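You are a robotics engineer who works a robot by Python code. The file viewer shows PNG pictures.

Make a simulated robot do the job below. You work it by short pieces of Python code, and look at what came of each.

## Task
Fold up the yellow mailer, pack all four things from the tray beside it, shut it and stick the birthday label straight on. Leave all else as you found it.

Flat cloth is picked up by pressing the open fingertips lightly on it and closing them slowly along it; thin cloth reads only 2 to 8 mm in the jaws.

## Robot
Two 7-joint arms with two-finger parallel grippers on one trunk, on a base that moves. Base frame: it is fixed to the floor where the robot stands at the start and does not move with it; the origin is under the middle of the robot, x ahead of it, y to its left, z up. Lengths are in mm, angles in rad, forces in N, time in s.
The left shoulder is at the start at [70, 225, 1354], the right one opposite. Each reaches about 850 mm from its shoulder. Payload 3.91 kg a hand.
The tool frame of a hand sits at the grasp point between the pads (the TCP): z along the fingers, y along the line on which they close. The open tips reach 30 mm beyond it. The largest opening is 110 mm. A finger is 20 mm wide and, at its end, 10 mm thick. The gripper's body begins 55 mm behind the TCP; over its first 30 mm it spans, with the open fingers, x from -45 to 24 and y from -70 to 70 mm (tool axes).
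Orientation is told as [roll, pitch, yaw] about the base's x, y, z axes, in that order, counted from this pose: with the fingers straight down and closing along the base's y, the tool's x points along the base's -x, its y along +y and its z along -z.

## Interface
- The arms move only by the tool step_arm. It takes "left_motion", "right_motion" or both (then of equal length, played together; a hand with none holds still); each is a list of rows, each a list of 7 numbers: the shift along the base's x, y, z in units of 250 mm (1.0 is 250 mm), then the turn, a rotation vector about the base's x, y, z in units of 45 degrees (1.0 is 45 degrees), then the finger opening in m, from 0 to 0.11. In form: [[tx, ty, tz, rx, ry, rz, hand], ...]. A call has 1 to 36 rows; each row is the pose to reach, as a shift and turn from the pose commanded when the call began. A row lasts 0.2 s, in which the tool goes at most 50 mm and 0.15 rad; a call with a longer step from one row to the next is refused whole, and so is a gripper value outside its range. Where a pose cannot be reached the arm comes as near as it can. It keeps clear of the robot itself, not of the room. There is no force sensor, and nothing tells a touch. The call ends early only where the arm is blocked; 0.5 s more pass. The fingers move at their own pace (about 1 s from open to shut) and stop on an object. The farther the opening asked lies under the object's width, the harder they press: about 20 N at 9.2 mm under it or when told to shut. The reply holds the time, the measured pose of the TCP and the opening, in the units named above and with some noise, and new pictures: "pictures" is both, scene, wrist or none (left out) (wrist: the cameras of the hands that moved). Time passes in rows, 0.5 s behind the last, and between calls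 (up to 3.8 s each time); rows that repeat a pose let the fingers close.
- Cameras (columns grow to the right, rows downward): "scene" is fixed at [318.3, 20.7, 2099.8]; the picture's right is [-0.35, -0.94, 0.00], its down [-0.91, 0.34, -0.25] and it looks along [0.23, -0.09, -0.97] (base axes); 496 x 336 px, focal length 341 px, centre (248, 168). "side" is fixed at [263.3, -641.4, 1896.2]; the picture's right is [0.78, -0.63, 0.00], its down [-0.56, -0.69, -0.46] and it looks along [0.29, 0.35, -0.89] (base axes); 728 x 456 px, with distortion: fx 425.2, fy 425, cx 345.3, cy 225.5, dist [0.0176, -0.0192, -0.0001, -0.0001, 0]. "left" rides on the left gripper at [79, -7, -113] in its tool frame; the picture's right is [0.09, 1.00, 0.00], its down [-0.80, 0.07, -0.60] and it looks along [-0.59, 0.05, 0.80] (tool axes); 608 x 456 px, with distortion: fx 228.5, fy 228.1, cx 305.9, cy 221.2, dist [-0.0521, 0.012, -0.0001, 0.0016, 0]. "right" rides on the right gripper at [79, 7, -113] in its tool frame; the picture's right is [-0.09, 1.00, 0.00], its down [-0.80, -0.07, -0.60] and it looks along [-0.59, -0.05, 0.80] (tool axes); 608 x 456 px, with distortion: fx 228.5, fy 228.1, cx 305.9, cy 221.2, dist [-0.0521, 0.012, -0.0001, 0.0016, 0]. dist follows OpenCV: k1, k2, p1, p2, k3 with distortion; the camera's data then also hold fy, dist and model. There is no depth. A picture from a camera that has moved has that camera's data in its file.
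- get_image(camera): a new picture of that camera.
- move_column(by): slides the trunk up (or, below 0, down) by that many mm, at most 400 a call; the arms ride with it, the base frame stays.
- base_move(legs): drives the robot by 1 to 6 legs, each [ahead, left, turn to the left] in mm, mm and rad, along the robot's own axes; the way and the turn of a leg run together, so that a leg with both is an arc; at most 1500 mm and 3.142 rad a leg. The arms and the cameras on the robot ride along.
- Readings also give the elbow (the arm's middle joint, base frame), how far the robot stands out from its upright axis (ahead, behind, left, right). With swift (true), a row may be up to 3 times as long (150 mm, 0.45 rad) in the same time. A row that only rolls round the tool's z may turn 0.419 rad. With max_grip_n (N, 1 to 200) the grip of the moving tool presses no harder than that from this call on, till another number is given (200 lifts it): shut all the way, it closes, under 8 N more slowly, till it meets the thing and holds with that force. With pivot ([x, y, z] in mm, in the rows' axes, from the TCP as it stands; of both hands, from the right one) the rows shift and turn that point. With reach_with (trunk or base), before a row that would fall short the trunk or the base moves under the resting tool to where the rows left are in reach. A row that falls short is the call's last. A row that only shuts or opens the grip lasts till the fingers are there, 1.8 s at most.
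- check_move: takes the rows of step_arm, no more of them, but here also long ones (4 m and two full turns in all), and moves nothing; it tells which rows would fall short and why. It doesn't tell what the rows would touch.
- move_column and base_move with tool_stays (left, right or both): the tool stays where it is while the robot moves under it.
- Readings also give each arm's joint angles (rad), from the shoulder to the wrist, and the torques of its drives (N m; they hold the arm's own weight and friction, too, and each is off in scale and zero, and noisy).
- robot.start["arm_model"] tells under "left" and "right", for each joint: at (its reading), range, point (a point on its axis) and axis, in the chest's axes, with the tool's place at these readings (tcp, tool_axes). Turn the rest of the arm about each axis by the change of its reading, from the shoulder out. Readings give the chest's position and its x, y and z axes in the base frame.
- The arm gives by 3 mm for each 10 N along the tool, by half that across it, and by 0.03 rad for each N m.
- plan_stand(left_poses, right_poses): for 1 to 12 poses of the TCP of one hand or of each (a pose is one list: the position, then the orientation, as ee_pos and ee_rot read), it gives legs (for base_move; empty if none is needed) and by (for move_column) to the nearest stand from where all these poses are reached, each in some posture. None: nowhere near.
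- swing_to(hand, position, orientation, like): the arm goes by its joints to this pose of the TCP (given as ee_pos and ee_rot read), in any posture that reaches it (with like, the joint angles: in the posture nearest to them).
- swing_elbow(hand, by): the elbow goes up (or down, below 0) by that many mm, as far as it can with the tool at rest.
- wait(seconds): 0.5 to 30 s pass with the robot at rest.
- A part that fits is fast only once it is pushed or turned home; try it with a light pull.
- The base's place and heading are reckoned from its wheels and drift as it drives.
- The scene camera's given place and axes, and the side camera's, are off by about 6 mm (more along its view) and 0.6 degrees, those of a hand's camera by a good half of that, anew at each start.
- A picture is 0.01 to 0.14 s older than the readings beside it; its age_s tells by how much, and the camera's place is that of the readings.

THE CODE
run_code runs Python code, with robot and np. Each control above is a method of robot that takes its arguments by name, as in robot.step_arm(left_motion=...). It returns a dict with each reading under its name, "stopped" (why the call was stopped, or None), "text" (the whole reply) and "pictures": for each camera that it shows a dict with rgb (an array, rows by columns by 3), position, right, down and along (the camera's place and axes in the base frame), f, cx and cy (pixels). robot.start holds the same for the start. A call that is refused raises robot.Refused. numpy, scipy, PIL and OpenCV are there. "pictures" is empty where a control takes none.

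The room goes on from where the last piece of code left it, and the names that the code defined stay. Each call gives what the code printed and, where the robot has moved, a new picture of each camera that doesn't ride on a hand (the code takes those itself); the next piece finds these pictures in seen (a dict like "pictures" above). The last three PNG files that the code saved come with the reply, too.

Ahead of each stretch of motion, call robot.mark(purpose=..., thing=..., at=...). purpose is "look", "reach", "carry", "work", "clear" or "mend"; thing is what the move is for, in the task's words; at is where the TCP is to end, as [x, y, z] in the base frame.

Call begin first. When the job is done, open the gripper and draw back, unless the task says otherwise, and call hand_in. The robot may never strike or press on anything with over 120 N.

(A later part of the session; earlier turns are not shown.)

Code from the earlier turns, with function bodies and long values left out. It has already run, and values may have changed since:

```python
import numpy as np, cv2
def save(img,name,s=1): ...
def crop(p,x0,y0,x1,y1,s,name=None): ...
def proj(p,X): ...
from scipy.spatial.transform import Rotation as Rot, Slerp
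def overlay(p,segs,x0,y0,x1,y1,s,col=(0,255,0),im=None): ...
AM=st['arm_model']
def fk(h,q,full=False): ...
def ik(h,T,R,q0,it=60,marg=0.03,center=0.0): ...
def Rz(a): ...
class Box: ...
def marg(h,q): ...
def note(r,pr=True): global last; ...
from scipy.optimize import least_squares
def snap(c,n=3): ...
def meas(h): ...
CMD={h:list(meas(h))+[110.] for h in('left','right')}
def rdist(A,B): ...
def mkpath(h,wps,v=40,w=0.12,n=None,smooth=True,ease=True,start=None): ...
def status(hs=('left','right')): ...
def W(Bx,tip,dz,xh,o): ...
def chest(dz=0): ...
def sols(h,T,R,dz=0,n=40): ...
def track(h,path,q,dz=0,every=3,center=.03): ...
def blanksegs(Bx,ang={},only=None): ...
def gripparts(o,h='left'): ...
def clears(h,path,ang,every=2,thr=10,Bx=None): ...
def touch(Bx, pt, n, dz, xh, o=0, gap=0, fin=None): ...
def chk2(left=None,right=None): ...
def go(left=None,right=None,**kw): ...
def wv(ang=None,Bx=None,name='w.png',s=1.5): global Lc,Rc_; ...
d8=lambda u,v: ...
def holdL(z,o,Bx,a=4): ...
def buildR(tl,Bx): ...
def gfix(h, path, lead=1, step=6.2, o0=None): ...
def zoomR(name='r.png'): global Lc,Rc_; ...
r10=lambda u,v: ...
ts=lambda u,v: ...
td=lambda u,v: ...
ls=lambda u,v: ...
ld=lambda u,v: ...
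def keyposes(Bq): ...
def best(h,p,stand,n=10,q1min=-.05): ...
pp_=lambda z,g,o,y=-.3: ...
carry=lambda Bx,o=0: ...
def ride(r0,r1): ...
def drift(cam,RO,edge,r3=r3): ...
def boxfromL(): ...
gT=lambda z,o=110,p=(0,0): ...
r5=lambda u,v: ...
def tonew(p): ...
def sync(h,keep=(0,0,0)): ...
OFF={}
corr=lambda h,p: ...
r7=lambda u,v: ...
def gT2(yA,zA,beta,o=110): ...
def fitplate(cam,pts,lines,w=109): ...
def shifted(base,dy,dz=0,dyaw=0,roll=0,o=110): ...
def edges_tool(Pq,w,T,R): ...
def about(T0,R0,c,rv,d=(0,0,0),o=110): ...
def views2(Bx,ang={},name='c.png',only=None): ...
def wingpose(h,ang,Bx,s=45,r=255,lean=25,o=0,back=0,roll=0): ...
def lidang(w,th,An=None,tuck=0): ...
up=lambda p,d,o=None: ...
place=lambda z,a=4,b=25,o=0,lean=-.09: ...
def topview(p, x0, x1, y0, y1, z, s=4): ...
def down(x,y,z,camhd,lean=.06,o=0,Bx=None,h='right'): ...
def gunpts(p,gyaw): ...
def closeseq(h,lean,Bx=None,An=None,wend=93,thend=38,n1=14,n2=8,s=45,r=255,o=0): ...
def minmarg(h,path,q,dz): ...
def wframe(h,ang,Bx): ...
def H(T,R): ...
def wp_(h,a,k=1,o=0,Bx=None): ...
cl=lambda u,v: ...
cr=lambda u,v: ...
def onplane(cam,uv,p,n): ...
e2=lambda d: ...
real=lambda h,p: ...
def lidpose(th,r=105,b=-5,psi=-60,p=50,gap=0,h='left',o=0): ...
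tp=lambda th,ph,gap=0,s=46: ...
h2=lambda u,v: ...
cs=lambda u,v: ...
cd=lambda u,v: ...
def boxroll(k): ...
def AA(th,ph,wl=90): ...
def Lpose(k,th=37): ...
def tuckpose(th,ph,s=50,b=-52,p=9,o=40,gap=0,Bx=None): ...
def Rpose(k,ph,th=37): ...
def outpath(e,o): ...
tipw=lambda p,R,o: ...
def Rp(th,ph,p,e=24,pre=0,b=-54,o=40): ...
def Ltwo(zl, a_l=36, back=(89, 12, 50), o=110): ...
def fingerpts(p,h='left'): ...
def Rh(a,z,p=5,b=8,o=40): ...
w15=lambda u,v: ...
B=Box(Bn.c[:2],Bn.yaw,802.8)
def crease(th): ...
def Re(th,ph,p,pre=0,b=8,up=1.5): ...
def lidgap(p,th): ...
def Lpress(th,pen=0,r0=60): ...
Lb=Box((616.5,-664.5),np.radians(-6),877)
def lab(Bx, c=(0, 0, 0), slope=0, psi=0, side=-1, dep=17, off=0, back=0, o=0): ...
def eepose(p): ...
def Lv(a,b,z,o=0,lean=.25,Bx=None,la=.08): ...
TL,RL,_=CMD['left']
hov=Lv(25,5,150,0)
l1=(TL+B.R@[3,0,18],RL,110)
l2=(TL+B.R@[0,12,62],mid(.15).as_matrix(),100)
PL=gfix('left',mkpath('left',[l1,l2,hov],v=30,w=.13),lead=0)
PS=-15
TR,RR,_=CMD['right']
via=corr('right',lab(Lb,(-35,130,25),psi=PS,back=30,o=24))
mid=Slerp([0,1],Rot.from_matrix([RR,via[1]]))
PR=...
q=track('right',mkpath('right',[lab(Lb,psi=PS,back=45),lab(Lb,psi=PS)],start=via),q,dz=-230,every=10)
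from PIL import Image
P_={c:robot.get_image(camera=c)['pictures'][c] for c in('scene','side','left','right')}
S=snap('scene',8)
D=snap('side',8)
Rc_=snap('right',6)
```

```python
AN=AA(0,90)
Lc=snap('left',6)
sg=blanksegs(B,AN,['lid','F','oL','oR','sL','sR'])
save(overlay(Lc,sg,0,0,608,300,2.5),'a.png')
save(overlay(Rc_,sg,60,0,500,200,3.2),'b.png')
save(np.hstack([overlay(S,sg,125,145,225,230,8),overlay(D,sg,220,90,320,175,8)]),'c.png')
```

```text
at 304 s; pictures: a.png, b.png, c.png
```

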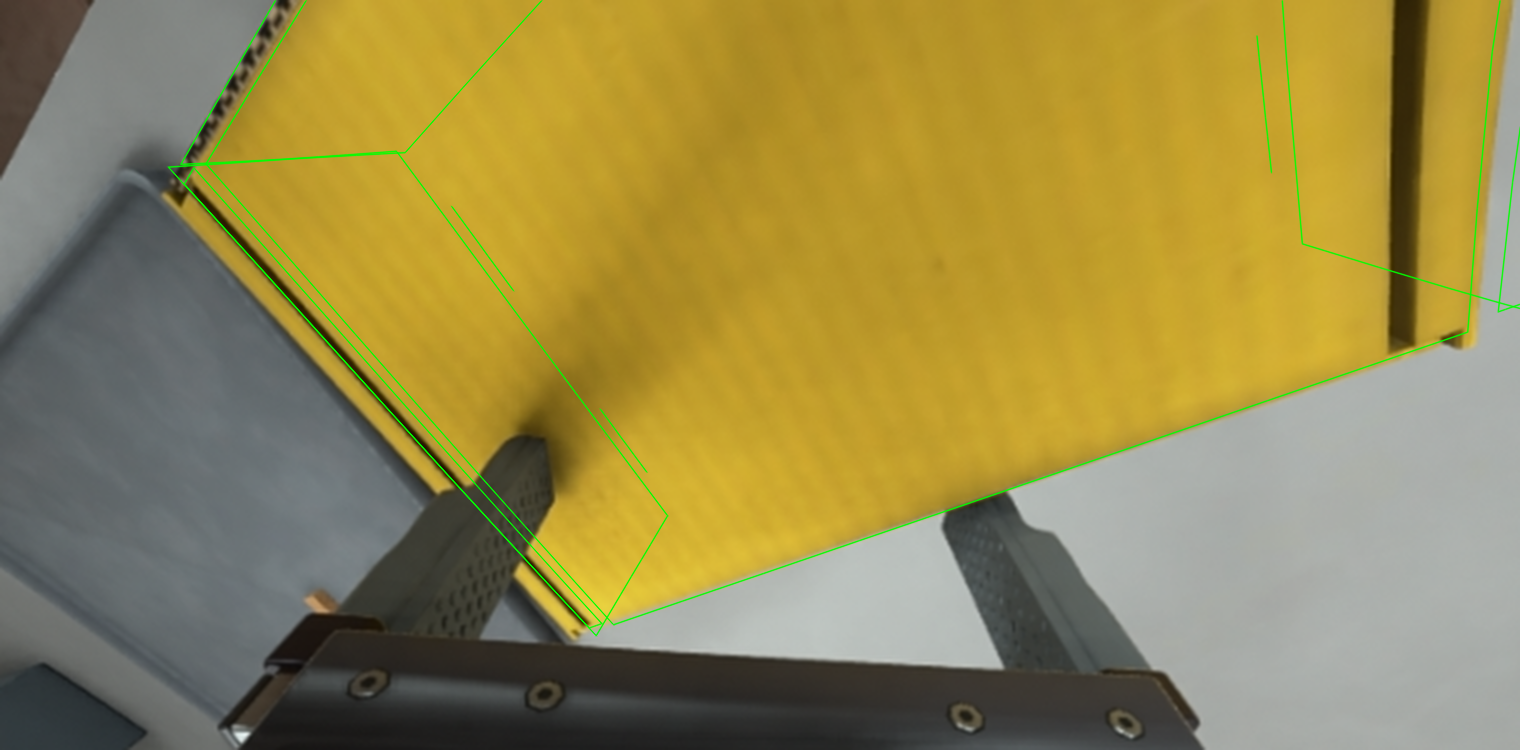

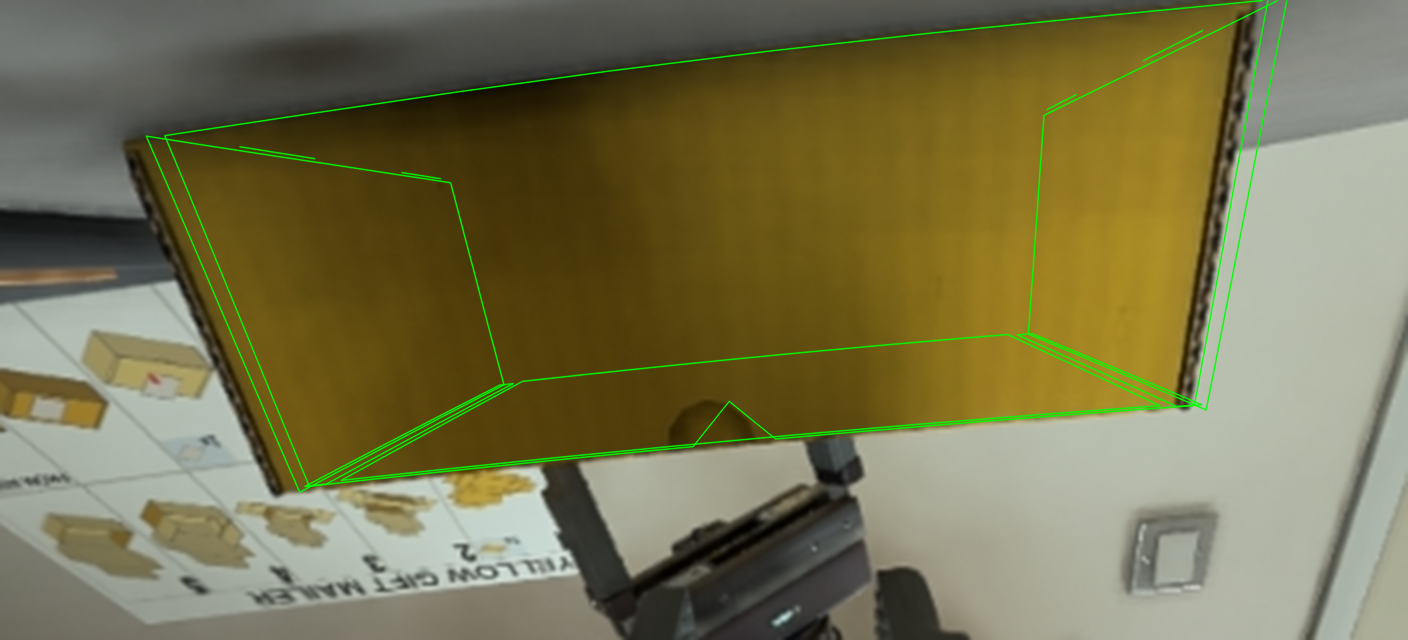

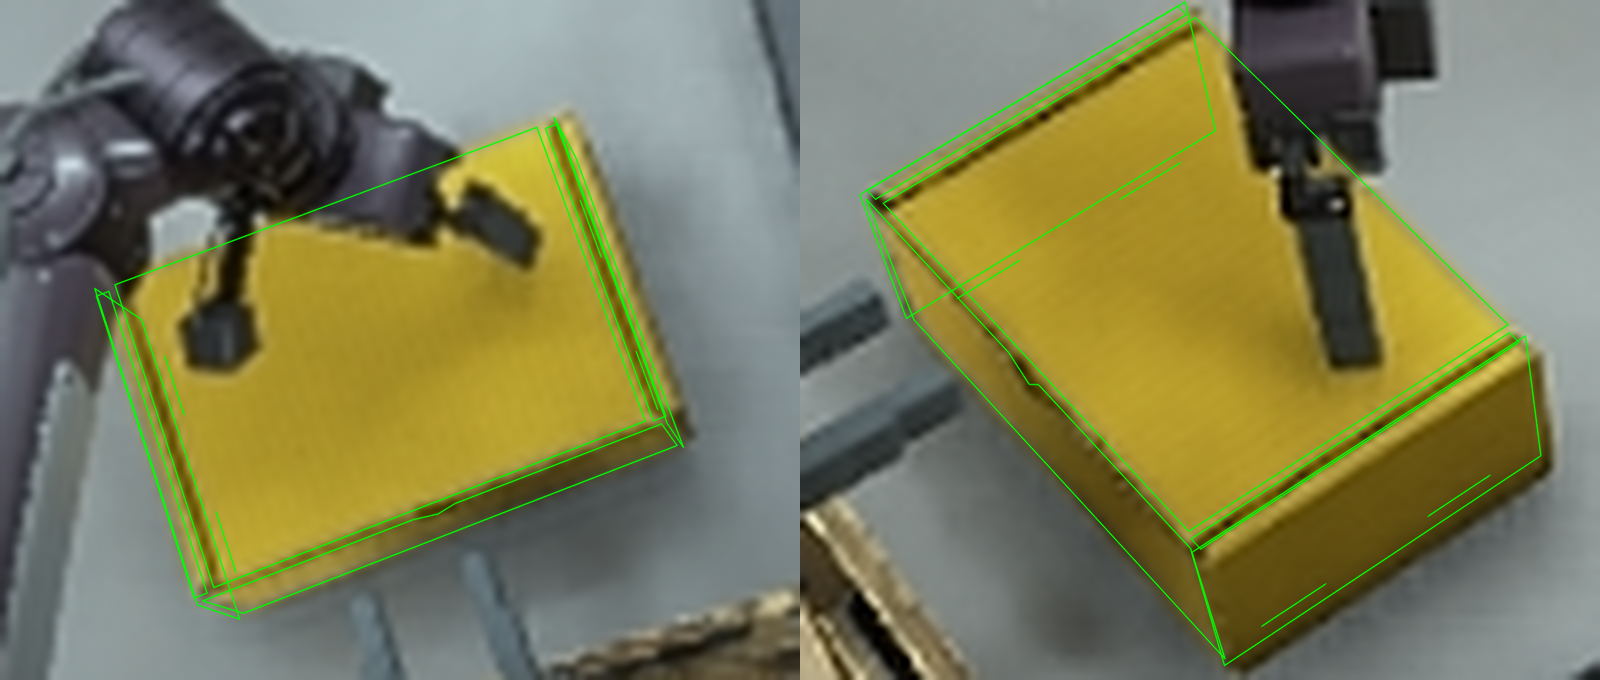

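```python
uL=lambda x,y:np.array([(x+.5)/2.5-.5,(y+.5)/2.5-.5]); uR=lambda x,y:np.array([(x+.5)/3.2-.5+60,(y+.5)/3.2-.5])
obs=[(Lc,(-1,-1,74.5),uL(165,197)),(Lc,(1,-1,74.5),uL(573,640)),(Lc,(1,1,74.5),uL(1475,347)),(Rc_,(-1,-1,74.5),uR(273,493)),(Rc_,(-1,1,74.5),uR(1190,406)),(Rc_,(-1,-1,-1.5),uR(126,144))]
def res(x):
    Bx=Box(x[:2],x[2]/200,x[3]); return np.concatenate([proj(p,Bx.w((s[0]*x[4],s[1]*x[5],s[2])))-uv for p,s,uv in obs])
so=least_squares(res,np.r_[B.c[:2],B.yaw*200,B.c[2],77.5,113.5]); print(so.x,np.degrees(so.x[2]/200),res(so.x).round(1))
B_old=B; B=Box(so.x[:2],so.x[2]/200,802.8); print(B.c,B_old.l(B.c))
sg=blanksegs(B,AN,['lid','F','oL','oR','sL','sR'])
save(np.hstack([overlay(S,sg,125,145,225,230,8),overlay(D,sg,220,90,320,175,8)]),'c.png')
print([m for m in dir(Box) if not m.startswith('_')])
print(last['text'])
```

```text
[625.99 187.94   0.08 801.98  75.12 112.52] 0.021934377487372956 [-0.3 -0.5 -1.1 -0.5  2.6  0.9  2.5  0.4 -5.7  0.7 -2.2 -4.2]
[625.99 187.94 802.8 ] [ 2.21 -7.35  0.  ]
['l', 'pose', 'w']
t: 304.3
left_ee_pos: [682.5, 166.8, 894.4]
left_ee_rot: [-0.201, -0.038, -0.598]
left_opening: 108.9
left_joint angles: [0.553, -0.164, -0.23, 0.78, -0.759, -1.297, 0.466]
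left_joint torques: [18.75, -6.21, 0.37, 5.09, -0.26, -0.01, 0.06]
left_elbow: [401.5, 359.5, 1172.5]
right_ee_pos: [486.2, 202.3, 907.3]
right_ee_rot: [0.032, -1.515, -0.019]
right_opening: 40.0
right_joint angles: [-0.281, -0.023, -1.049, 1.101, 1.126, 0.461, 0.394]
right_joint torques: [0.39, -6.73, -2.21, 7.52, 0.87, 0.94, 0.16]
right_elbow: [139.7, -0.9, 1125.4]
left joints allow a turn about the tool's z of: [5.411, -0.524]
right joints allow a turn about the tool's z of: [1.571, -3.491]
trunk travel left (down, up): [-909.0, 31.0]
robot x, y, heading: [150.5, 199.6, -0.046]
stands out: [597.0, 265.0, 289.0, 288.0]
chest position: [156.3, 199.1, 1414.3]
chest axes: [[0.9988, -0.0497, -0.0021], [0.0497, 0.9988, -0.0005], [0.0021, 0.0004, 1.0]]
at 304 s; pictures: c.png
```

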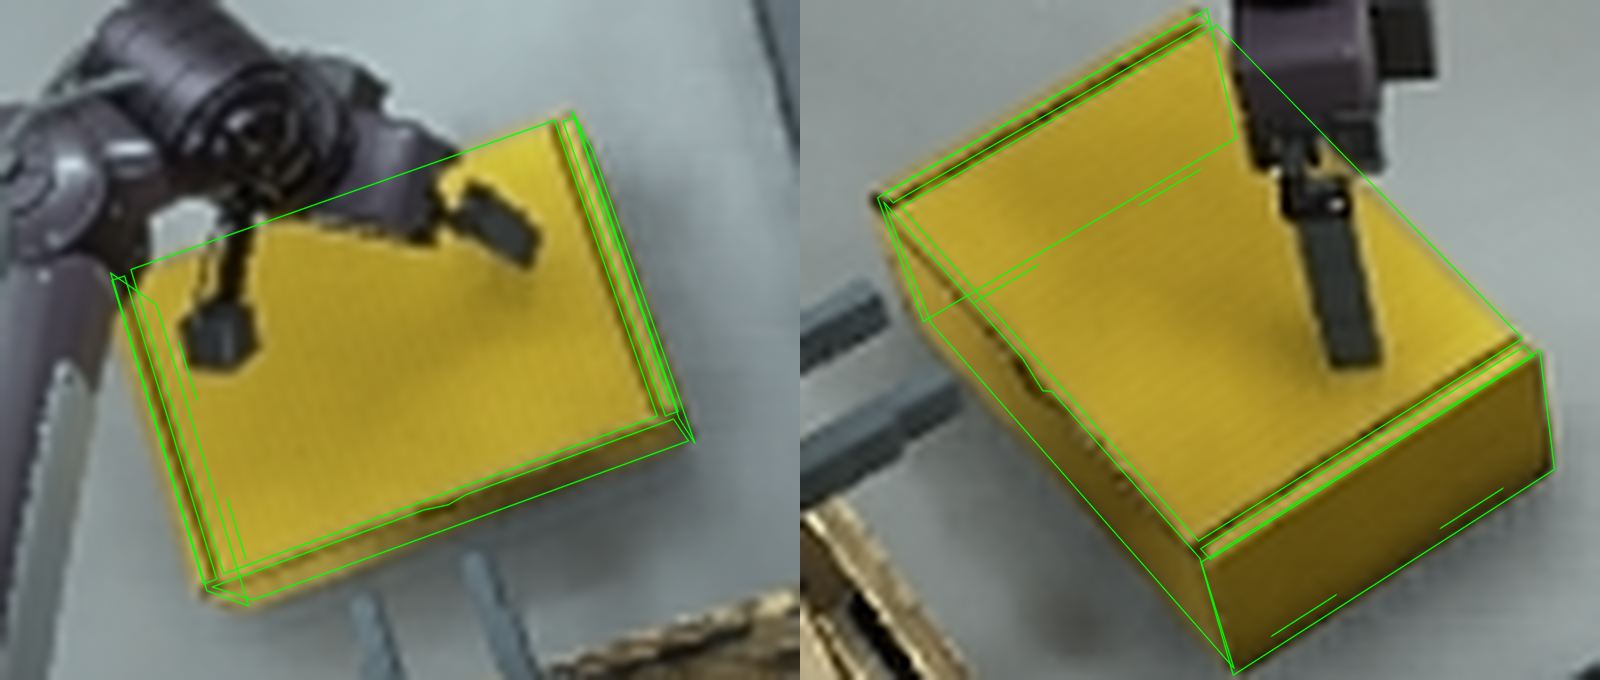

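```python
B=Box(B_old.w((0.3,-4.8,0))[:2],np.radians(0.95),802.8)
def Lp(a,b,z,psi=-60,p=60,o=0,Bx=None):
    c,s_=np.cos(np.radians(psi)),np.sin(np.radians(psi)); cp,sp=np.cos(np.radians(p)),np.sin(np.radians(p))
    return corr('left',touch(Bx or B,(a,b,z),np.array([0,0,-1.]),(cp*c,cp*s_,-sp),(-sp*c,-sp*s_,-cp),o=o))
qL=np.array(last['left_joint angles']); print(np.array(AM['left']['range']).round(2).tolist())
for psi in(-30,-45,-60,-75,-90):
  for p in(45,55,65):
    hov=Lp(35,25,150,psi,p)
    pa=mkpath('left',[(CMD['left'][0]+[3,0,45],CMD['left'][1],110),hov])
    m,q=minmarg('left',pa,qL,0); out=[m.min()]
    for dz in(-60,-120,-180,-230):
        m,q=minmarg('left',[hov]*2,q,dz)
    out.append(m.min()); q230=q.round(2).tolist()
    m,q=minmarg('left',[hov]*2,q,-120); 
    m,q=minmarg('left',mkpath('left',[Lp(40,-20,76,psi,p),Lp(-40,-20,76,psi,p)],start=hov),q,-120); out.append(m.min())
    print(psi,p,out,q230,q.round(2).tolist())
```

```text
[[-1.15, 2.97], [-0.4, 2.57], [-2.57, 2.57], [0.03, 2.51], [-1.47, 1.47], [-2.01, 2.01], [-3.0, 3.0]]
-30 45 [np.float64(0.2), np.float64(0.25), np.float64(0.43)] [1.33, 0.78, -1.3, 2.2, -1.2, -0.68, 2.3] [0.22, 0.62, -1.13, 2.08, 0.21, -1.03, 0.64]
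-30 55 [np.float64(0.2), np.float64(0.21), np.float64(0.34)] [0.28, 0.05, -0.55, 2.16, 0.53, -1.8, -0.36] [0.06, 0.4, -0.79, 2.06, -0.18, -1.24, 0.64]
-30 65 [np.float64(0.2), np.float64(0.03), np.float64(0.34)] [0.36, -0.05, -0.46, 2.06, 0.26, -1.98, -0.2] [-0.02, 0.14, -0.72, 1.99, 0.26, -1.46, 0.02]
-45 45 [np.float64(0.2), np.float64(0.34), np.float64(0.43)] [1.17, 0.9, -1.15, 2.18, -1.05, -0.47, 1.86] [0.22, 0.69, -0.94, 2.08, -0.34, -0.82, 0.85]
-45 55 [np.float64(0.2), np.float64(0.29), np.float64(0.5)] [1.51, 0.79, -1.41, 2.08, -1.16, -0.29, 2.05] [0.43, 0.6, -0.96, 2.02, -0.83, -0.93, 1.29]
-45 65 [np.float64(0.2), np.int64(-1), np.float64(0.19)] [0.2, -0.32, -0.2, 2.07, -0.18, -1.89, -0.34] [-0.14, -0.05, -0.52, 1.99, 0.2, -1.46, -0.44]
-60 45 [np.float64(0.2), np.float64(0.42), np.float64(0.5)] [1.18, 0.95, -1.15, 2.09, -0.98, -0.19, 1.56] [0.37, 0.75, -0.95, 2.02, -0.61, -0.57, 0.91]
-60 55 [np.float64(0.2), np.float64(0.35), np.float64(0.53)] [1.48, 0.84, -1.39, 2.01, -1.1, -0.11, 1.72] [0.64, 0.69, -1.11, 1.97, -0.87, -0.64, 1.23]
-60 65 [np.float64(0.17), np.int64(-1), np.float64(0.08)] [0.27, -0.34, -0.18, 2.01, 0.04, -1.96, -0.79] [-0.17, -0.22, -0.4, 1.96, 0.31, -1.53, -0.97]
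-75 45 [np.float64(0.2), np.float64(0.49), np.float64(0.6)] [1.28, 0.95, -1.24, 1.96, -0.97, 0.08, 1.31] [0.58, 0.79, -1.07, 1.92, -0.74, -0.29, 0.87]
-75 55 [np.float64(0.12), np.float64(0.38), np.float64(0.51)] [1.52, 0.84, -1.43, 1.9, -1.08, 0.1, 1.42] [0.8, 0.72, -1.23, 1.89, -0.9, -0.38, 1.08]
-75 65 [np.float64(0.03), np.int64(-1), np.float64(0.03)] [0.24, -0.33, -0.2, 1.99, 0.2, -1.89, -1.16] [-0.11, -0.3, -0.34, 1.9, 0.47, -1.64, -1.42]
-90 45 [np.float64(0.15), np.float64(0.46), np.float64(0.57)] [1.41, 0.88, -1.38, 1.79, -0.99, 0.35, 1.06] [0.8, 0.77, -1.23, 1.78, -0.83, -0.03, 0.76]
-90 55 [np.float64(-1.0), np.int64(-1), np.int64(-1)] [0.25, -0.37, 0.08, 1.83, -1.33, -1.44, -0.08] [-0.02, -0.37, 0.1, 1.72, -1.33, -1.36, -0.25]
-90 65 [np.float64(-1.0), np.int64(-1), np.float64(0.03)] [0.33, -0.31, -0.19, 1.9, 0.32, -1.98, -1.49] [-0.03, -0.33, -0.29, 1.83, 0.47, -1.76, -1.69]
at 304 s; pictures: none, as the robot has not moved
```

```python
T,R,o=CMD['left']; tgt=(T+B.R@[1.5,0,14],R,110)
robot.mark(purpose='clear',thing='mailer lid',at=[float(v) for v in tgt[0]])
go(left=mkpath('left',[tgt],n=2))
Lc=snap('left'); Rc2=snap('right'); D2=snap('side')
save(np.hstack([crop(Lc,0,0,608,300,1.5),crop(Rc2,60,0,500,200,2.25)[:450]]),'a.png'); crop(D2,220,90,320,175,8,'b.png')
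```

```text
t 305.2 chest z 1414.4
left tip(B) [ 55.99 -30.5   75.29] err [ 2.06 -1.84 -5.05] rot err 0.011 open 109.4 q [0.543, -0.171, -0.209, 0.829, -0.785, -1.342, 0.489] tau [22.63, -5.36, -0.05, 5.69, -0.14, -0.09, 0.03] elbow [-222.61  171.67  368.2 ]
at 305 s; pictures: scene, side, a.png, b.png
```

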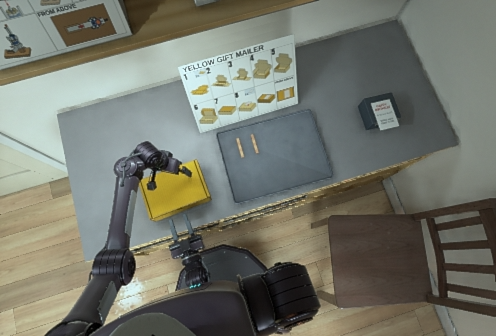

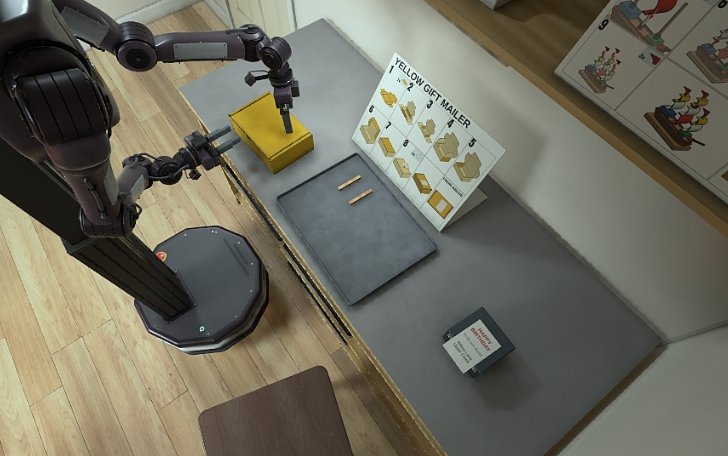

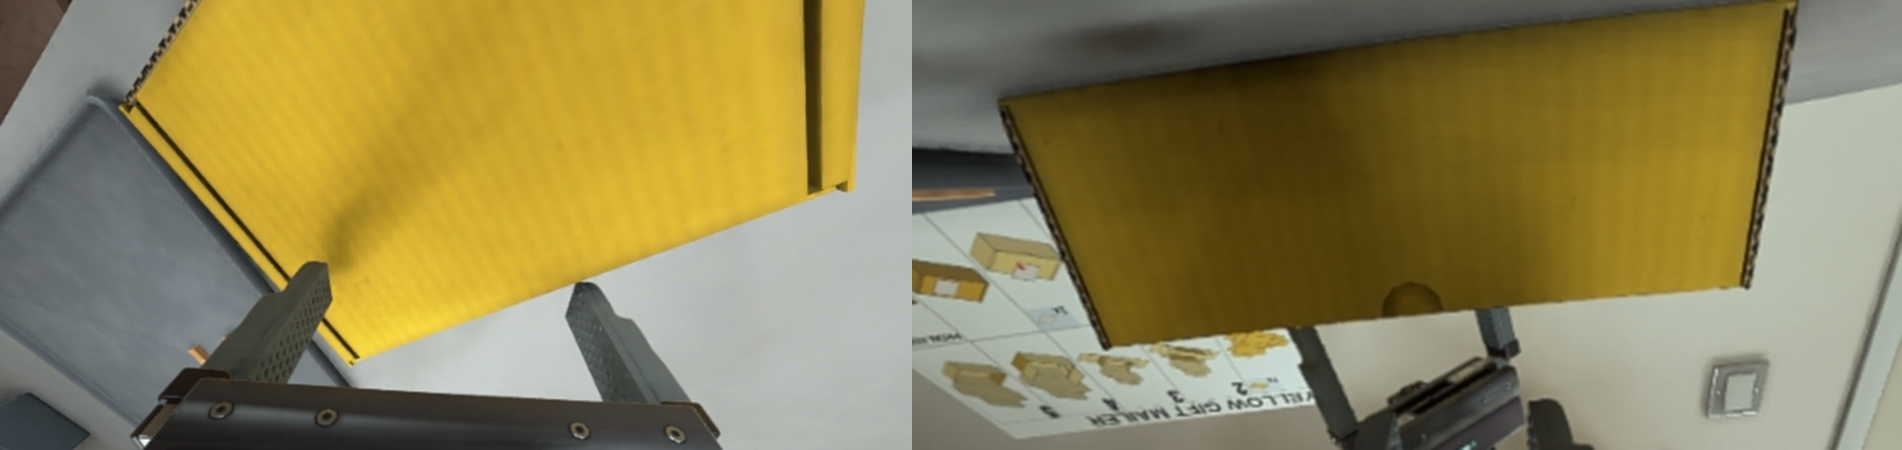

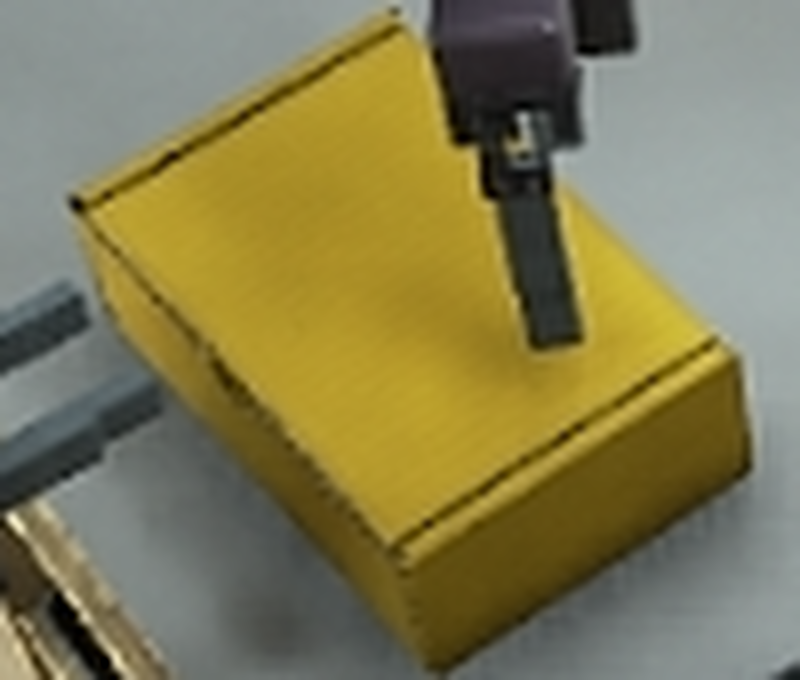

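```python
T,R,o=CMD['left']
hov=Lp(35,25,150,-55,52,o=0)
via=corr('right',lab(Lb,(-35,172,25),psi=-15,back=30,o=40))
Tr,Rr,_=CMD['right']
sl=Slerp([0,1],Rot.from_matrix([Rr,via[1]]))
pR=mkpath('right',[(np.array([478,-30,916.]),sl(.2).as_matrix(),40),(np.array([482,-280,912.]),sl(.7).as_matrix(),40),via],v=44,w=.13)
pL=gfix('left',mkpath('left',[(T+[3,0,32],R,110),hov],n=len(pR)-6),lead=0)
print(len(pR),len(pL),via[0]); print(chk2(pL+[pL[-1]]*(len(pR)-len(pL)),pR))
clears('left',pL,AN,every=1,thr=8); clears('right',pR,AN,every=1,thr=15)
print([int(p[2]) for p in pL])
qR=np.array(last['right_joint angles']); q=track('right',pR,qR,every=4)
pre=corr('right',lab(Lb,psi=-15,back=45,o=40))
for dz in(-80,-160,-230): m,q=minmarg('right',[via]*2,q,dz); print(dz,m,q.round(2))
print(minmarg('right',mkpath('right',[pre,corr('right',lab(Lb,psi=-15,o=40))],start=via),q,-230))
```

```text
19 13 [ 502.48 -460.68  901.6 ]
every row is in reach
[110, 110, 110, 110, 100, 93, 82, 70, 56, 42, 28, 14, 0]
right 0 [-0.32, 0.06, -1.01, 1.21, 1.08, 0.46, 0.34] err 0.0 marg 0.38 elbow [-499.09 -205.68  324.19] w5 [-396.9    -0.6   153.39] w6 [-331.74  -13.25  118.44]
right 4 [-0.46, 0.35, -0.82, 1.48, 0.97, 0.41, 0.24] err 0.0 marg 0.49 elbow [-534.4  -292.95  349.96] w5 [-402.54 -123.94  160.96] w6 [-337.07 -140.41  128.24]
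right 8 [-0.54, 0.58, -0.63, 1.51, 0.96, 0.35, 0.14] err 0.0 marg 0.51 elbow [-542.54 -356.61  383.93] w5 [-402.42 -247.04  160.25] w6 [-337.57 -273.27  133.15]
right 12 [-0.53, 0.67, -0.45, 1.31, 0.95, 0.36, -0.04] err 0.0 marg 0.51 elbow [-530.53 -382.8   396.11] w5 [-392.75 -358.12  146.96] w6 [-332.52 -397.89  126.46]
right 16 [-0.3, 0.63, -0.3, 0.84, 0.86, 0.57, -0.19] err 0.0 marg 0.61 elbow [-480.24 -379.52  373.34] w5 [-364.19 -462.1   125.58] w6 [-318.78 -519.65  109.64]
right 18 [-0.02, 0.57, -0.12, 0.4, 0.67, 0.89, -0.41] err 0.0 marg 0.37 elbow [-410.51 -369.73  357.79] w5 [-332.26 -510.77  121.86] w6 [-308.55 -578.11   98.8 ]
-80 [0.69 0.69] [-0.46  0.77 -0.07  1.05  0.71  0.51 -0.37]
-160 [0.38 0.43] [-0.73  0.69  0.39  1.44  0.36  0.42 -0.6 ]
-230 [0.46 0.61] [-0.54  0.36  0.89  1.65 -0.37  0.28 -1.  ]
(array([0.71, 0.77, 0.82, 0.86, 0.68, 0.55, 0.42]), array([ 0.08,  0.99,  0.23,  0.46, -0.16,  0.8 , -0.76]))
at 305 s; pictures: scene, side
```

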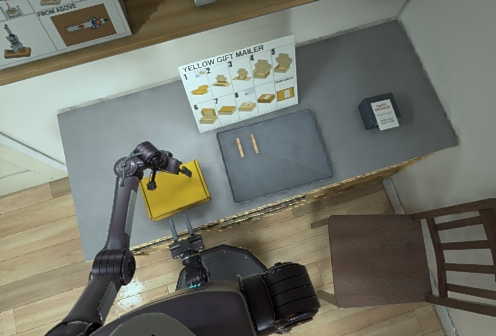

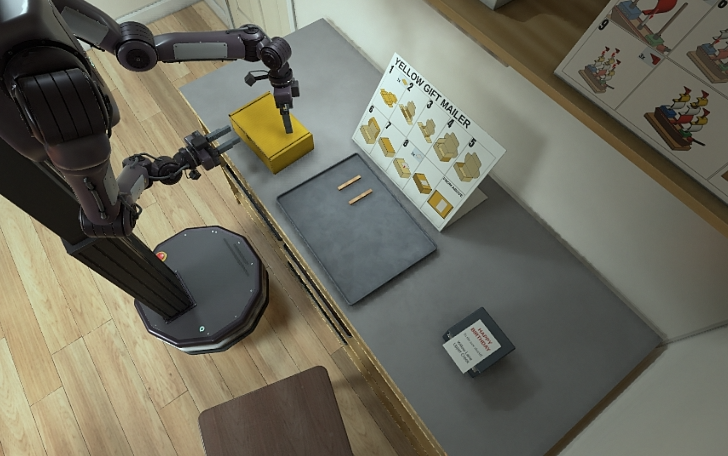

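```python
robot.mark(purpose='reach',thing='birthday label',at=[float(v) for v in via[0]])
go(left=pL,right=pR)
if go.ok:
    r=note(robot.move_column(by=1185-last['chest position'][2],tool_stays='both')); print(r['text'][:300]); status()
wv(AN)
```

```text
t 310.1 chest z 1413.6
left tip(B) [ 34.22  24.97 154.7 ] err [ 1.43 -2.19 -6.36] rot err 0.008 open 0.0 q [0.044, 0.117, -0.141, 1.676, -0.977, -0.904, 0.283] tau [13.66, -0.58, 1.49, 6.31, 0.3, 0.19, -0.05] elbow [-353.07  265.84  314.2 ]
right tip(B) [-102.04 -661.88   98.13] err [ 2.5  -1.56 -0.64] rot err 0.006 open 40.0 q [0.103, 0.543, -0.267, 0.195, 0.853, 0.908, -0.204] tau [4.75, 12.07, 1.19, 2.32, 1.75, 0.12, 0.08] elbow [-381.12 -364.38  353.9 ]
t 311.6 stopped None base [150.5, 199.6, -0.048] chest z 1387.9
t: 311.6
left_ee_pos: [649.1, 231.8, 981.8]
left_ee_rot: [0.007, -0.655, -0.954]
left_opening: 0.0
left_joint angles: [0.07, 0.096, -0.106, 1.728, -1.098, -0.955, 0.384]
left_joint torques: [12.95, -1.27, 0.99, 5.85, 0.5, 0.25, -0.06]
left_elbow: [276.0, 447.3, 1090.7]
right_ee_pos: [503.5, -463.7, 
t 311.6 chest z 1387.9
left tip(B) [ 34.5   25.2  155.16] err [ 1.69 -1.96 -5.91] rot err 0.008 open 0.0 q [0.07, 0.096, -0.106, 1.728, -1.098, -0.955, 0.384] tau [12.95, -1.27, 0.99, 5.85, 0.5, 0.25, -0.06] elbow [-343.72  262.59  287.9 ]
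right tip(B) [-102.25 -662.08   98.48] err [ 2.29 -1.76 -0.31] rot err 0.007 open 40.0 q [0.147, 0.557, -0.754, 0.047, 1.199, 0.565, 0.26] tau [4.85, 12.49, 0.88, -0.66, 1.79, -0.19, 0.04] elbow [-375.7  -363.37  330.9 ]
at 312 s; pictures: scene, side, w.png
```

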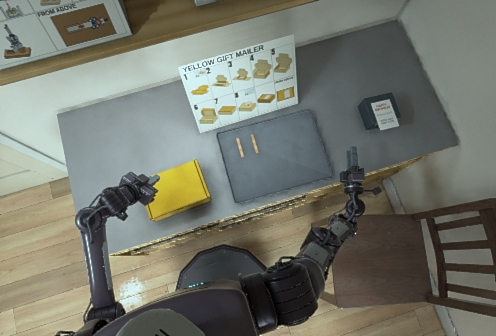

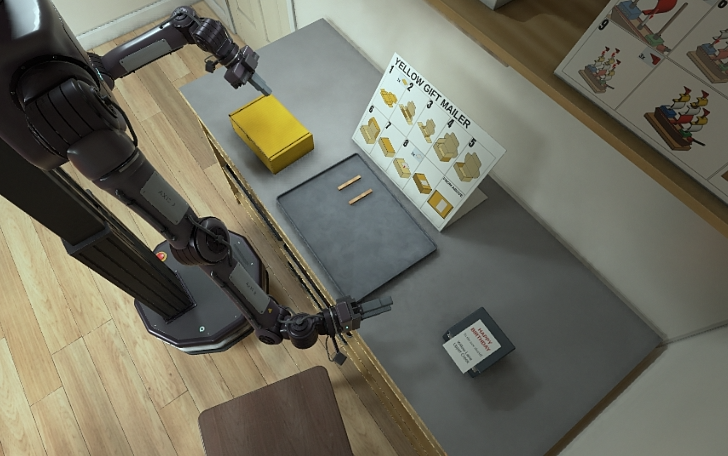

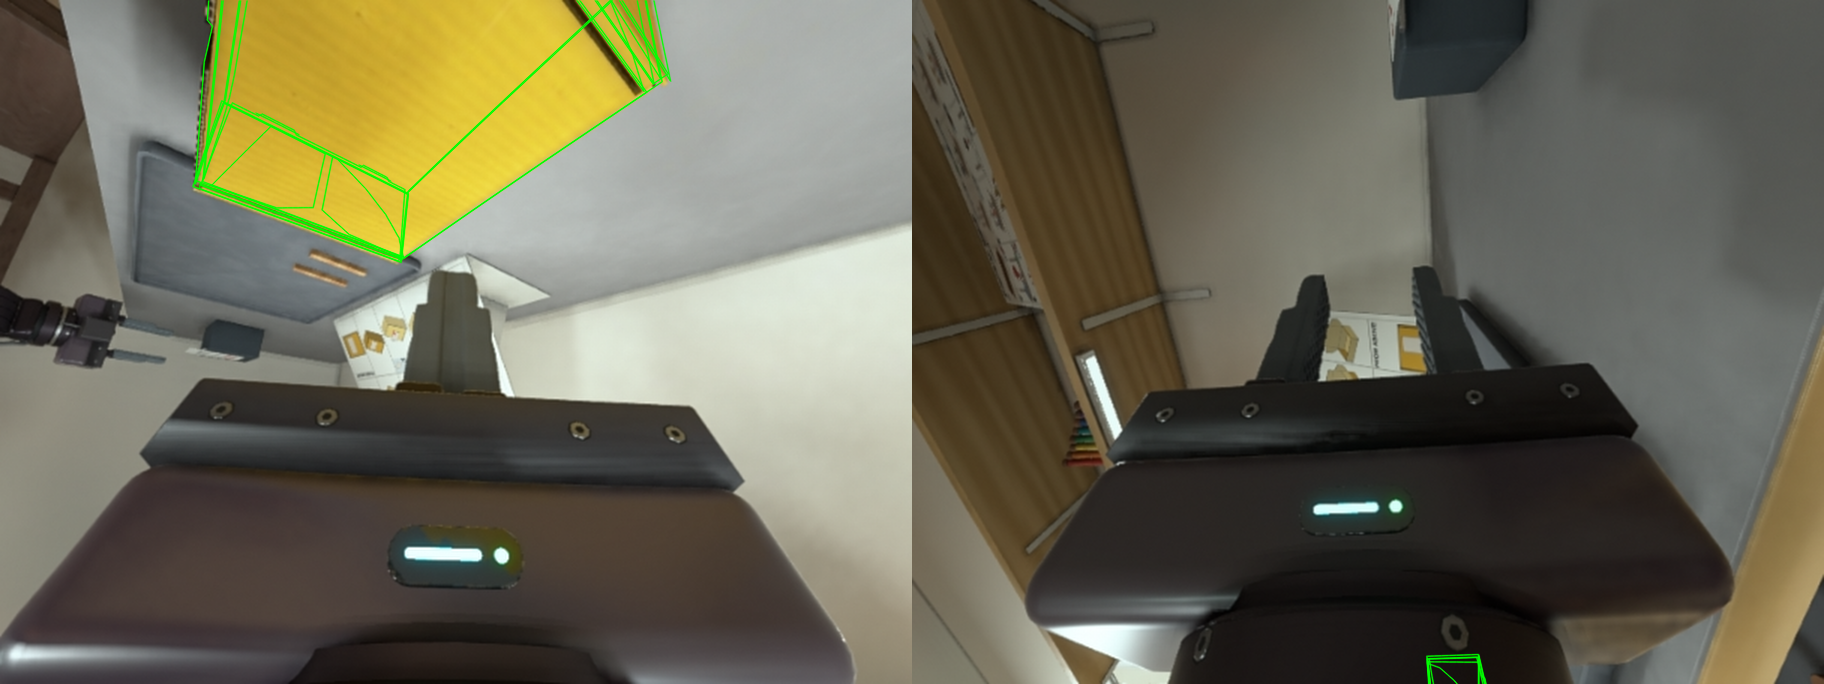

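```python
print(last['text'])
qR=np.array(last['right_joint angles'])
for q4 in np.arange(0,.6,.05):
    q=qR.copy(); q[3]=q4; P=fk('right',q,True)[2]; print('%.2f'%q4,np.linalg.norm(P[4]-P[1]).round(1),np.linalg.norm(P[5]-P[1]).round(1))
T,R=meas('right'); s_=sols('right',T,R,0,n=40)
```

```text
t: 311.6
left_ee_pos: [649.1, 231.8, 981.8]
left_ee_rot: [0.007, -0.655, -0.954]
left_opening: 0.0
left_joint angles: [0.07, 0.096, -0.106, 1.728, -1.098, -0.955, 0.384]
left_joint torques: [12.95, -1.27, 0.99, 5.85, 0.5, 0.25, -0.06]
left_elbow: [276.0, 447.3, 1090.7]
right_ee_pos: [503.5, -463.7, 901.6]
right_ee_rot: [-1.572, -0.007, 1.199]
right_opening: 40.0
right_joint angles: [0.147, 0.557, -0.754, 0.047, 1.199, 0.565, 0.26]
right_joint torques: [4.85, 12.49, 0.88, -0.66, 1.79, -0.19, 0.04]
right_elbow: [254.4, -179.1, 1133.7]
right hand out of reach, approached as far as the arm can: row 1
trunk travel left (down, up): [-883.0, 57.0]
robot x, y, heading: [150.5, 199.6, -0.048]
stands out: [528.0, 265.0, 304.0, 703.0]
chest position: [155.9, 195.9, 1387.9]
chest axes: [[0.9988, -0.0497, -0.0024], [0.0497, 0.9988, 0.0016], [0.0024, -0.0017, 1.0]]
0.00 585.0 616.3
0.05 585.9 617.1
0.10 586.3 617.5
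0.15 586.4 617.5
0.20 586.1 617.2
0.25 585.5 616.5
0.30 584.4 615.4
0.35 583.1 613.9
0.40 581.3 612.1
0.45 579.2 609.8
0.50 576.7 607.2
0.55 573.9 604.2
   [-0.19, 0.44, 0.64, 0.8, -0.38, 0.77, -1.35] marg 0.77 elbow [-460.64 -347.37  320.72] w5 [-352.05 -548.86  149.6 ]
   [-0.25, 0.48, 0.46, 0.84, -0.09, 0.79, -1.1] marg 0.80 elbow [-471.82 -355.1   326.99] w5 [-345.8  -537.07  146.22]
   [0.24, 0.5, 2.53, 0.1, -1.17, -0.77, -2.92] marg 0.03 elbow [-379.84 -367.92  330.77] w5 [-337.08 -511.78   87.58]
   [0.08, 0.61, -0.77, 0.2, 1.17, 0.49, 0.21] marg 0.16 elbow [-391.   -376.16  334.66] w5 [-354.21 -522.1    91.72]
   [0.13, 0.64, 1.09, 0.07, -1.16, 0.61, -2.24] marg 0.03 elbow [-390.49 -408.42  359.04] w5 [-373.17 -581.08  131.97]
   [-0.19, 0.65, -0.18, 0.68, 0.74, 0.68, -0.34] marg 0.64 elbow [-453.8  -389.51  345.68] w5 [-343.04 -515.98  114.58]
   [-0.07, 0.68, -0.51, 0.5, 1.0, 0.56, -0.05] marg 0.46 elbow [-427.38 -393.44  345.86] w5 [-349.64 -518.24  100.81]
   [0.18, 0.71, -2.19, 0.06, 1.17, -0.73, 0.89] marg 0.03 elbow [-396.68 -397.62  349.54] w5 [-369.65 -587.41  137.6 ]
at 312 s; pictures: none, as the robot has not moved
```

```python
pin=lab(Lb,psi=-15,o=40)
for z in(1260,1220,1185):
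    print(z); s_=sols('right',pin[0],pin[1],z-1388,n=50)
```

```text
1260
1220
1185
   [0.87, 0.86, 2.53, 0.43, -0.17, -1.2, 2.73] marg 0.03 elbow [-298.56 -455.24  249.64] w5 [-266.73 -697.99  102.22]
   [0.4, 0.97, -0.51, 0.11, 0.52, 0.88, -0.04] marg 0.08 elbow [-347.31 -459.54  225.73] w5 [-288.36 -696.19   76.75]
   [0.16, 1.0, 0.27, 0.39, -0.3, 0.81, -0.9] marg 0.35 elbow [-389.18 -469.62  229.34] w5 [-301.11 -717.08  116.73]
   [0.1, 1.01, 0.09, 0.45, 0.01, 0.81, -0.59] marg 0.41 elbow [-397.78 -469.01  227.1 ] w5 [-296.64 -706.41  104.26]
   [0.16, 1.02, -0.2, 0.38, 0.32, 0.81, -0.26] marg 0.34 elbow [-387.76 -469.07  228.67] w5 [-294.08 -699.75   88.37]
at 312 s; pictures: none, as the robot has not moved
```

```python
def bestq(h,p,stand,seed):
    x,y,hd,z=stand; Rc=Rz(hd); Tc=Rc.T@(p[0]-np.array([x+4,y,z])); Rr=Rc.T@p[1]; bq,bm=None,-1
    for s_ in seed:
        q,e1,e2=ik(h,Tc,Rr,np.array(s_,float),it=60,center=.3)
        if e1<1 and e2<.01 and marg(h,q)>bm: bq,bm=q,marg(h,q)
    if bq is None: return '--'
    P=fk(h,bq,True)[2]; return '%.2f %s elbow(chest) %s'%(bm,bq.round(2).tolist(),P[3].round())
sR=[[-.2,.6,.2,.9,0,.7,-.7],[-.3,.1,-1,1.3,1.1,.4,-1.2],[0,.3,-.8,1.3,.5,.5,-1.]]
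for y,z in((200,1130),(120,1240),(60,1270),(0,1290),(-40,1300)):
  for psi in(-15,0):
    st=(150,y,-.048,z)
    print(y,z,psi,'pin',bestq('right',lab(Lb,psi=psi),st,sR)); print('            box',bestq('right',lab(B,(0,-20,85),9,psi=psi),st,sR))
  print('     L',bestq('left',hov,st,[last['left_joint angles']]),'|',bestq('left',Lp(-40,-20,76,-55,52),st,[last['left_joint angles']]))
```

```text
200 1130 -15 pin 0.67 [-0.15, 1.04, 0.39, 0.71, -0.12, 0.66, -0.62] elbow(chest) [  64. -485. -144.]
            box 0.27 [-0.34, -0.13, -1.07, 2.05, 1.19, 0.03, -2.12] elbow(chest) [ -20. -166. -281.]
200 1130 0 pin --
            box 0.29 [-0.27, 0.17, -1.07, 2.22, 1.06, -0.22, -1.98] elbow(chest) [  -2. -255. -290.]
     L 0.33 [1.59, 0.85, -1.36, 2.06, -1.14, -0.09, 1.88] elbow(chest) [279. 442.   9.] | 0.28 [1.36, 0.75, -1.36, 2.24, -1.12, -0.41, 2.0] elbow(chest) [295. 419. -45.]
120 1240 -15 pin 0.79 [-0.21, 0.81, 0.33, 0.82, 0.04, 0.65, -0.71] elbow(chest) [  44. -444. -200.]
            box 0.11 [-0.29, -0.3, -1.03, 1.49, 1.19, 0.21, -1.77] elbow(chest) [  -4. -118. -272.]
120 1240 0 pin 0.09 [0.33, 0.93, -0.24, 0.12, 0.0, 1.2, -0.61] elbow(chest) [ 145. -460. -164.]
            box 0.40 [-0.23, -0.01, -1.11, 1.72, 1.04, -0.0, -1.72] elbow(chest) [   7. -203. -293.]
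     L 0.43 [0.97, 1.07, -1.02, 2.07, -1.04, -0.21, 1.45] elbow(chest) [204. 483. -82.] | 0.32 [0.49, 0.95, -0.82, 2.19, -0.94, -0.54, 1.31] elbow(chest) [ 167.  464. -159.]
60 1270 -15 pin 0.84 [-0.31, 0.87, -0.08, 0.95, 0.59, 0.48, -0.33] elbow(chest) [  26. -450. -190.]
            box --
60 1270 0 pin 0.68 [-0.18, 0.84, 0.17, 0.71, 0.0, 0.93, -0.71] elbow(chest) [  52. -448. -196.]
            box 0.21 [-0.19, -0.19, -1.13, 1.42, 1.07, 0.09, -1.64] elbow(chest) [  21. -148. -287.]
     L 0.49 [0.69, 1.19, -0.8, 2.03, -0.98, -0.13, 1.26] elbow(chest) [158. 501. -88.] | 0.35 [0.2, 1.08, -0.6, 2.16, -0.83, -0.4, 1.1] elbow(chest) [ 114.  487. -146.]
0 1290 -15 pin 0.76 [-0.4, 0.57, 0.32, 1.19, 0.19, 0.51, -0.83] elbow(chest) [ -11. -390. -235.]
            box --
0 1290 0 pin 0.85 [-0.3, 0.87, -0.17, 0.89, 0.6, 0.74, -0.31] elbow(chest) [  29. -449. -192.]
            box 0.03 [-0.02, -0.37, -1.28, 1.02, 1.24, 0.03, -1.42] elbow(chest) [  67.  -96. -272.]
     L 0.55 [0.47, 1.29, -0.63, 1.96, -0.92, -0.01, 1.11] elbow(chest) [124. 514. -77.] | 0.41 [-0.04, 1.2, -0.41, 2.1, -0.74, -0.24, 0.97] elbow(chest) [  81.  504. -119.]
-40 1300 -15 pin 0.71 [-0.44, 0.52, 0.27, 1.28, 0.26, 0.48, -0.85] elbow(chest) [ -24. -376. -241.]
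            box --
-40 1300 0 pin 0.78 [-0.37, 0.85, -0.18, 1.03, 0.64, 0.66, -0.35] elbow(chest) [  12. -445. -193.]
            box --
     L 0.58 [0.34, 1.35, -0.54, 1.89, -0.88, 0.08, 1.03] elbow(chest) [109. 519. -65.] | 0.46 [-0.22, 1.25, -0.25, 2.05, -0.71, -0.13, 0.9] elbow(chest) [  65.  511. -103.]
at 312 s; pictures: none, as the robot has not moved
```

```python
Rc0,pc0=chest(0)
for c in((-35,150,50),(-35,130,65)):
    v2=corr('right',lab(Lb,c,psi=-15,back=30,o=40))
    q1,e1,e2=ik('right',Rc0.T@(v2[0]-pc0),Rc0.T@v2[1],np.array([-0.22,0.48,0.5,0.82,-0.15,0.79,-1.15]),it=60); print(v2[0],q1.round(2),e1)
    for u in np.linspace(0,1,6):
        T,R=fk('right',qR+(q1-qR)*u)[:2]; T=pc0+Rc0@T; R=Rc0@R
        Pp=np.vstack(list(gripparts(40,'right').values()))@R.T+T
        print('  ',T.round(),'%.2f'%rdist(R,v2[1]),'lowest',Pp[:,2].min().round())
q=qL=np.array(last['left_joint angles'])
for dz in(-50,-100,-150,-200,-255):
    Rc1,pc1=chest(dz); q,e1,e2=ik('left',Rc1.T@(hov[0]-pc1),Rc1.T@hov[1],q,it=40,center=0.0); print(dz,q.round(2),round(e1,1))
```

```text
[ 500.18 -482.56  926.6 ] [-0.28  0.5   0.54  0.9  -0.17  0.75 -1.11] 0.013280348919710312
   [ 502. -463.  905.] 0.01 lowest 842.0
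   [ 485. -464.  847.] 0.18 lowest 791.0
   [ 483. -457.  816.] 0.27 lowest 764.0
   [ 492. -455.  820.] 0.27 lowest 768.0
   [ 502. -464.  858.] 0.18 lowest 802.0
   [ 500. -483.  927.] 0.00 lowest 865.0
[ 498.09 -502.45  941.6 ] [-0.28  0.54  0.56  0.88 -0.19  0.74 -1.09] 0.059549389754749556
   [ 502. -463.  905.] 0.01 lowest 842.0
   [ 483. -470.  850.] 0.18 lowest 794.0
   [ 480. -468.  822.] 0.27 lowest 770.0
   [ 488. -471.  828.] 0.27 lowest 776.0
   [ 498. -484.  870.] 0.18 lowest 813.0
   [ 498. -502.  942.] 0.00 lowest 880.0
-50 [ 0.16  0.02 -0.02  1.8  -1.43 -1.05  0.66] 0.0
-100 [ 0.41  0.41 -0.37  1.9  -1.43 -0.75  1.16] 0.1
-150 [ 0.67  0.59 -0.58  1.98 -1.43 -0.57  1.44] 0.0
-200 [ 0.94  0.7  -0.76  2.02 -1.42 -0.4   1.64] 0.2
-255 [ 1.22  0.76 -0.91  2.04 -1.41 -0.23  1.8 ] 0.1
at 312 s; pictures: none, as the robot has not moved
```

```python
DZ=245
up=corr('right',lab(Lb,(0,0,DZ+6),psi=-15,back=55,o=40))
pu=mkpath('right',[(CMD['right'][0]+[0,-25,90],up[1],40),up])
print(chk2(right=pu))
for seed in([-.25,1.05,-.3,.85,.7,.55,-.1],[-.3,1.0,.1,.95,.2,.55,-.5],[-.15,1.05,-.55,.75,.95,.5,.1]):
    q1,e1,e2=ik('right',Rc0.T@(up[0]-pc0),Rc0.T@up[1],np.array(seed),it=60); print(up[0],q1.round(2),e1)
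    for u in np.linspace(0,1,7):
        T,R=fk('right',qR+(q1-qR)*u)[:2]; T=pc0+Rc0@T; R=Rc0@R
        Pp=np.vstack(list(gripparts(40,'right').values()))@R.T+T
        print('  ',T.round(),'%.2f'%rdist(R,up[1]),'lowest',Pp[:,2].min().round())
```

```text
every row is in reach
[ 495.97 -626.44 1127.6 ] [-0.63  1.24 -0.04  0.85  0.81  0.42  0.24] 0.17986424928100017
   [ 502. -463.  905.] 0.01 lowest 842.0
   [ 458. -515.  919.] 0.09 lowest 857.0
   [ 428. -561.  948.] 0.13 lowest 886.0
   [ 416. -599.  989.] 0.15 lowest 927.0
   [ 424. -625. 1036.] 0.13 lowest 974.0
   [ 451. -635. 1084.] 0.08 lowest 1022.0
   [ 496. -626. 1128.] 0.00 lowest 1066.0
[ 495.97 -626.44 1127.6 ] [-0.64  1.03  0.47  0.98  0.28  0.6  -0.27] 0.03446979196167286
   [ 502. -463.  905.] 0.01 lowest 842.0
   [ 457. -508.  894.] 0.14 lowest 834.0
   [ 429. -549.  905.] 0.22 lowest 846.0
   [ 418. -587.  937.] 0.25 lowest 878.0
   [ 427. -617.  988.] 0.22 lowest 927.0
   [ 454. -632. 1053.] 0.14 lowest 992.0
   [ 496. -626. 1128.] 0.00 lowest 1066.0
[ 495.97 -626.44 1127.6 ] [-0.48  1.32 -0.41  0.77  0.98  0.28  0.43] 0.006197612676926236
   [ 502. -463.  905.] 0.01 lowest 842.0
   [ 469. -515.  930.] 0.06 lowest 868.0
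   [ 448. -559.  965.] 0.09 lowest 902.0
   [ 439. -594. 1006.] 0.10 lowest 943.0
   [ 445. -618. 1050.] 0.09 lowest 986.0
   [ 464. -630. 1092.] 0.06 lowest 1028.0
   [ 496. -626. 1128.] 0.00 lowest 1066.0
at 312 s; pictures: scene, side
```

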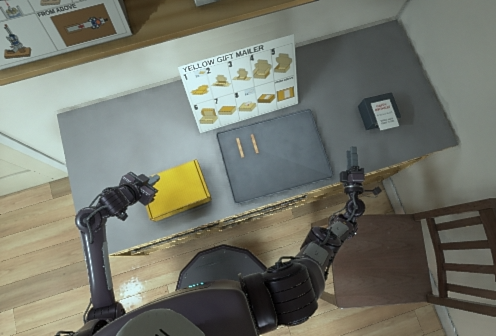

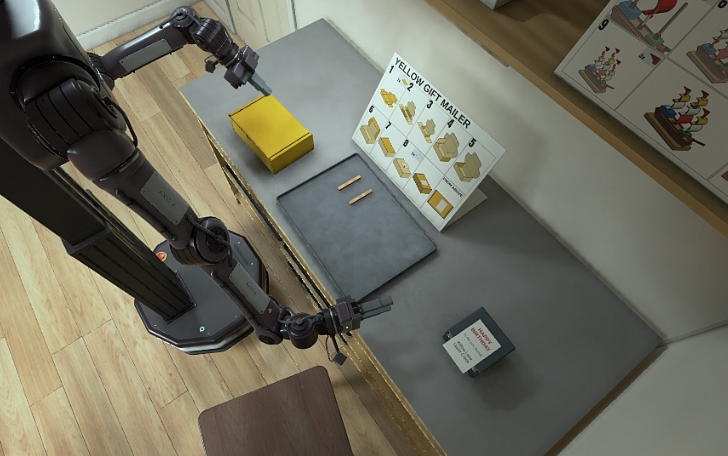

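```python
ep=eepose(up)
robot.mark(purpose='reach',thing='birthday label',at=[ep[0],ep[1],ep[2]-DZ])
r=note(robot.swing_to(hand='right',position=ep[:3],orientation=ep[3:],like=[-0.62,1.08,0.3,0.95,0.42,0.55,-0.12])); CMD['right']=list(up); status(['right'])
if last['right_joint angles'][3]>.7 and np.linalg.norm(np.array(last['right_ee_pos'])-up[0])<10:
    z0=last['chest position'][2]
    r=note(robot.move_column(by=-DZ,tool_stays='left')); print([l for l in r['text'].split('\n') if 'reach' in l])
    CMD['right'][0]=CMD['right'][0]+[0,0,last['chest position'][2]-z0]; status()
wv()
```

```text
t 314.8 stopped None base [150.5, 199.6, -0.048] chest z 1387.3
t 314.8 chest z 1387.3
right tip(B) [-114.85 -826.16  324.71] err [-1.11 -0.35  0.02] rot err 0.004 open 40.0 q [-0.709, 1.087, 0.387, 0.979, 0.45, 0.557, -0.117] tau [1.82, 14.42, 7.73, 2.05, 2.01, 0.02, 0.09] elbow [-505.08 -475.64  473.6 ]
t 319.9 stopped None base [150.5, 199.6, -0.048] chest z 1142.6
[]
t 319.9 chest z 1142.6
left tip(B) [ 34.7   24.99 154.71] err [ 1.92 -2.17 -6.34] rot err 0.009 open 0.0 q [1.096, 0.705, -0.798, 2.025, -1.471, -0.304, 1.74] tau [19.63, 1.45, 7.31, 1.15, 1.22, -0.38, -0.02] elbow [-156.12  405.9   239.1 ]
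right tip(B) [-114.15 -823.67   80.19] err [-0.42  2.11  0.14] rot err 0.004 open 40.0 q [-0.717, 1.089, 0.394, 0.986, 0.45, 0.553, -0.113] tau [2.49, 13.92, 7.35, 1.84, 2.01, 0.07, 0.0] elbow [-502.27 -474.78  226.6 ]
at 320 s; pictures: scene, side, w.png
```

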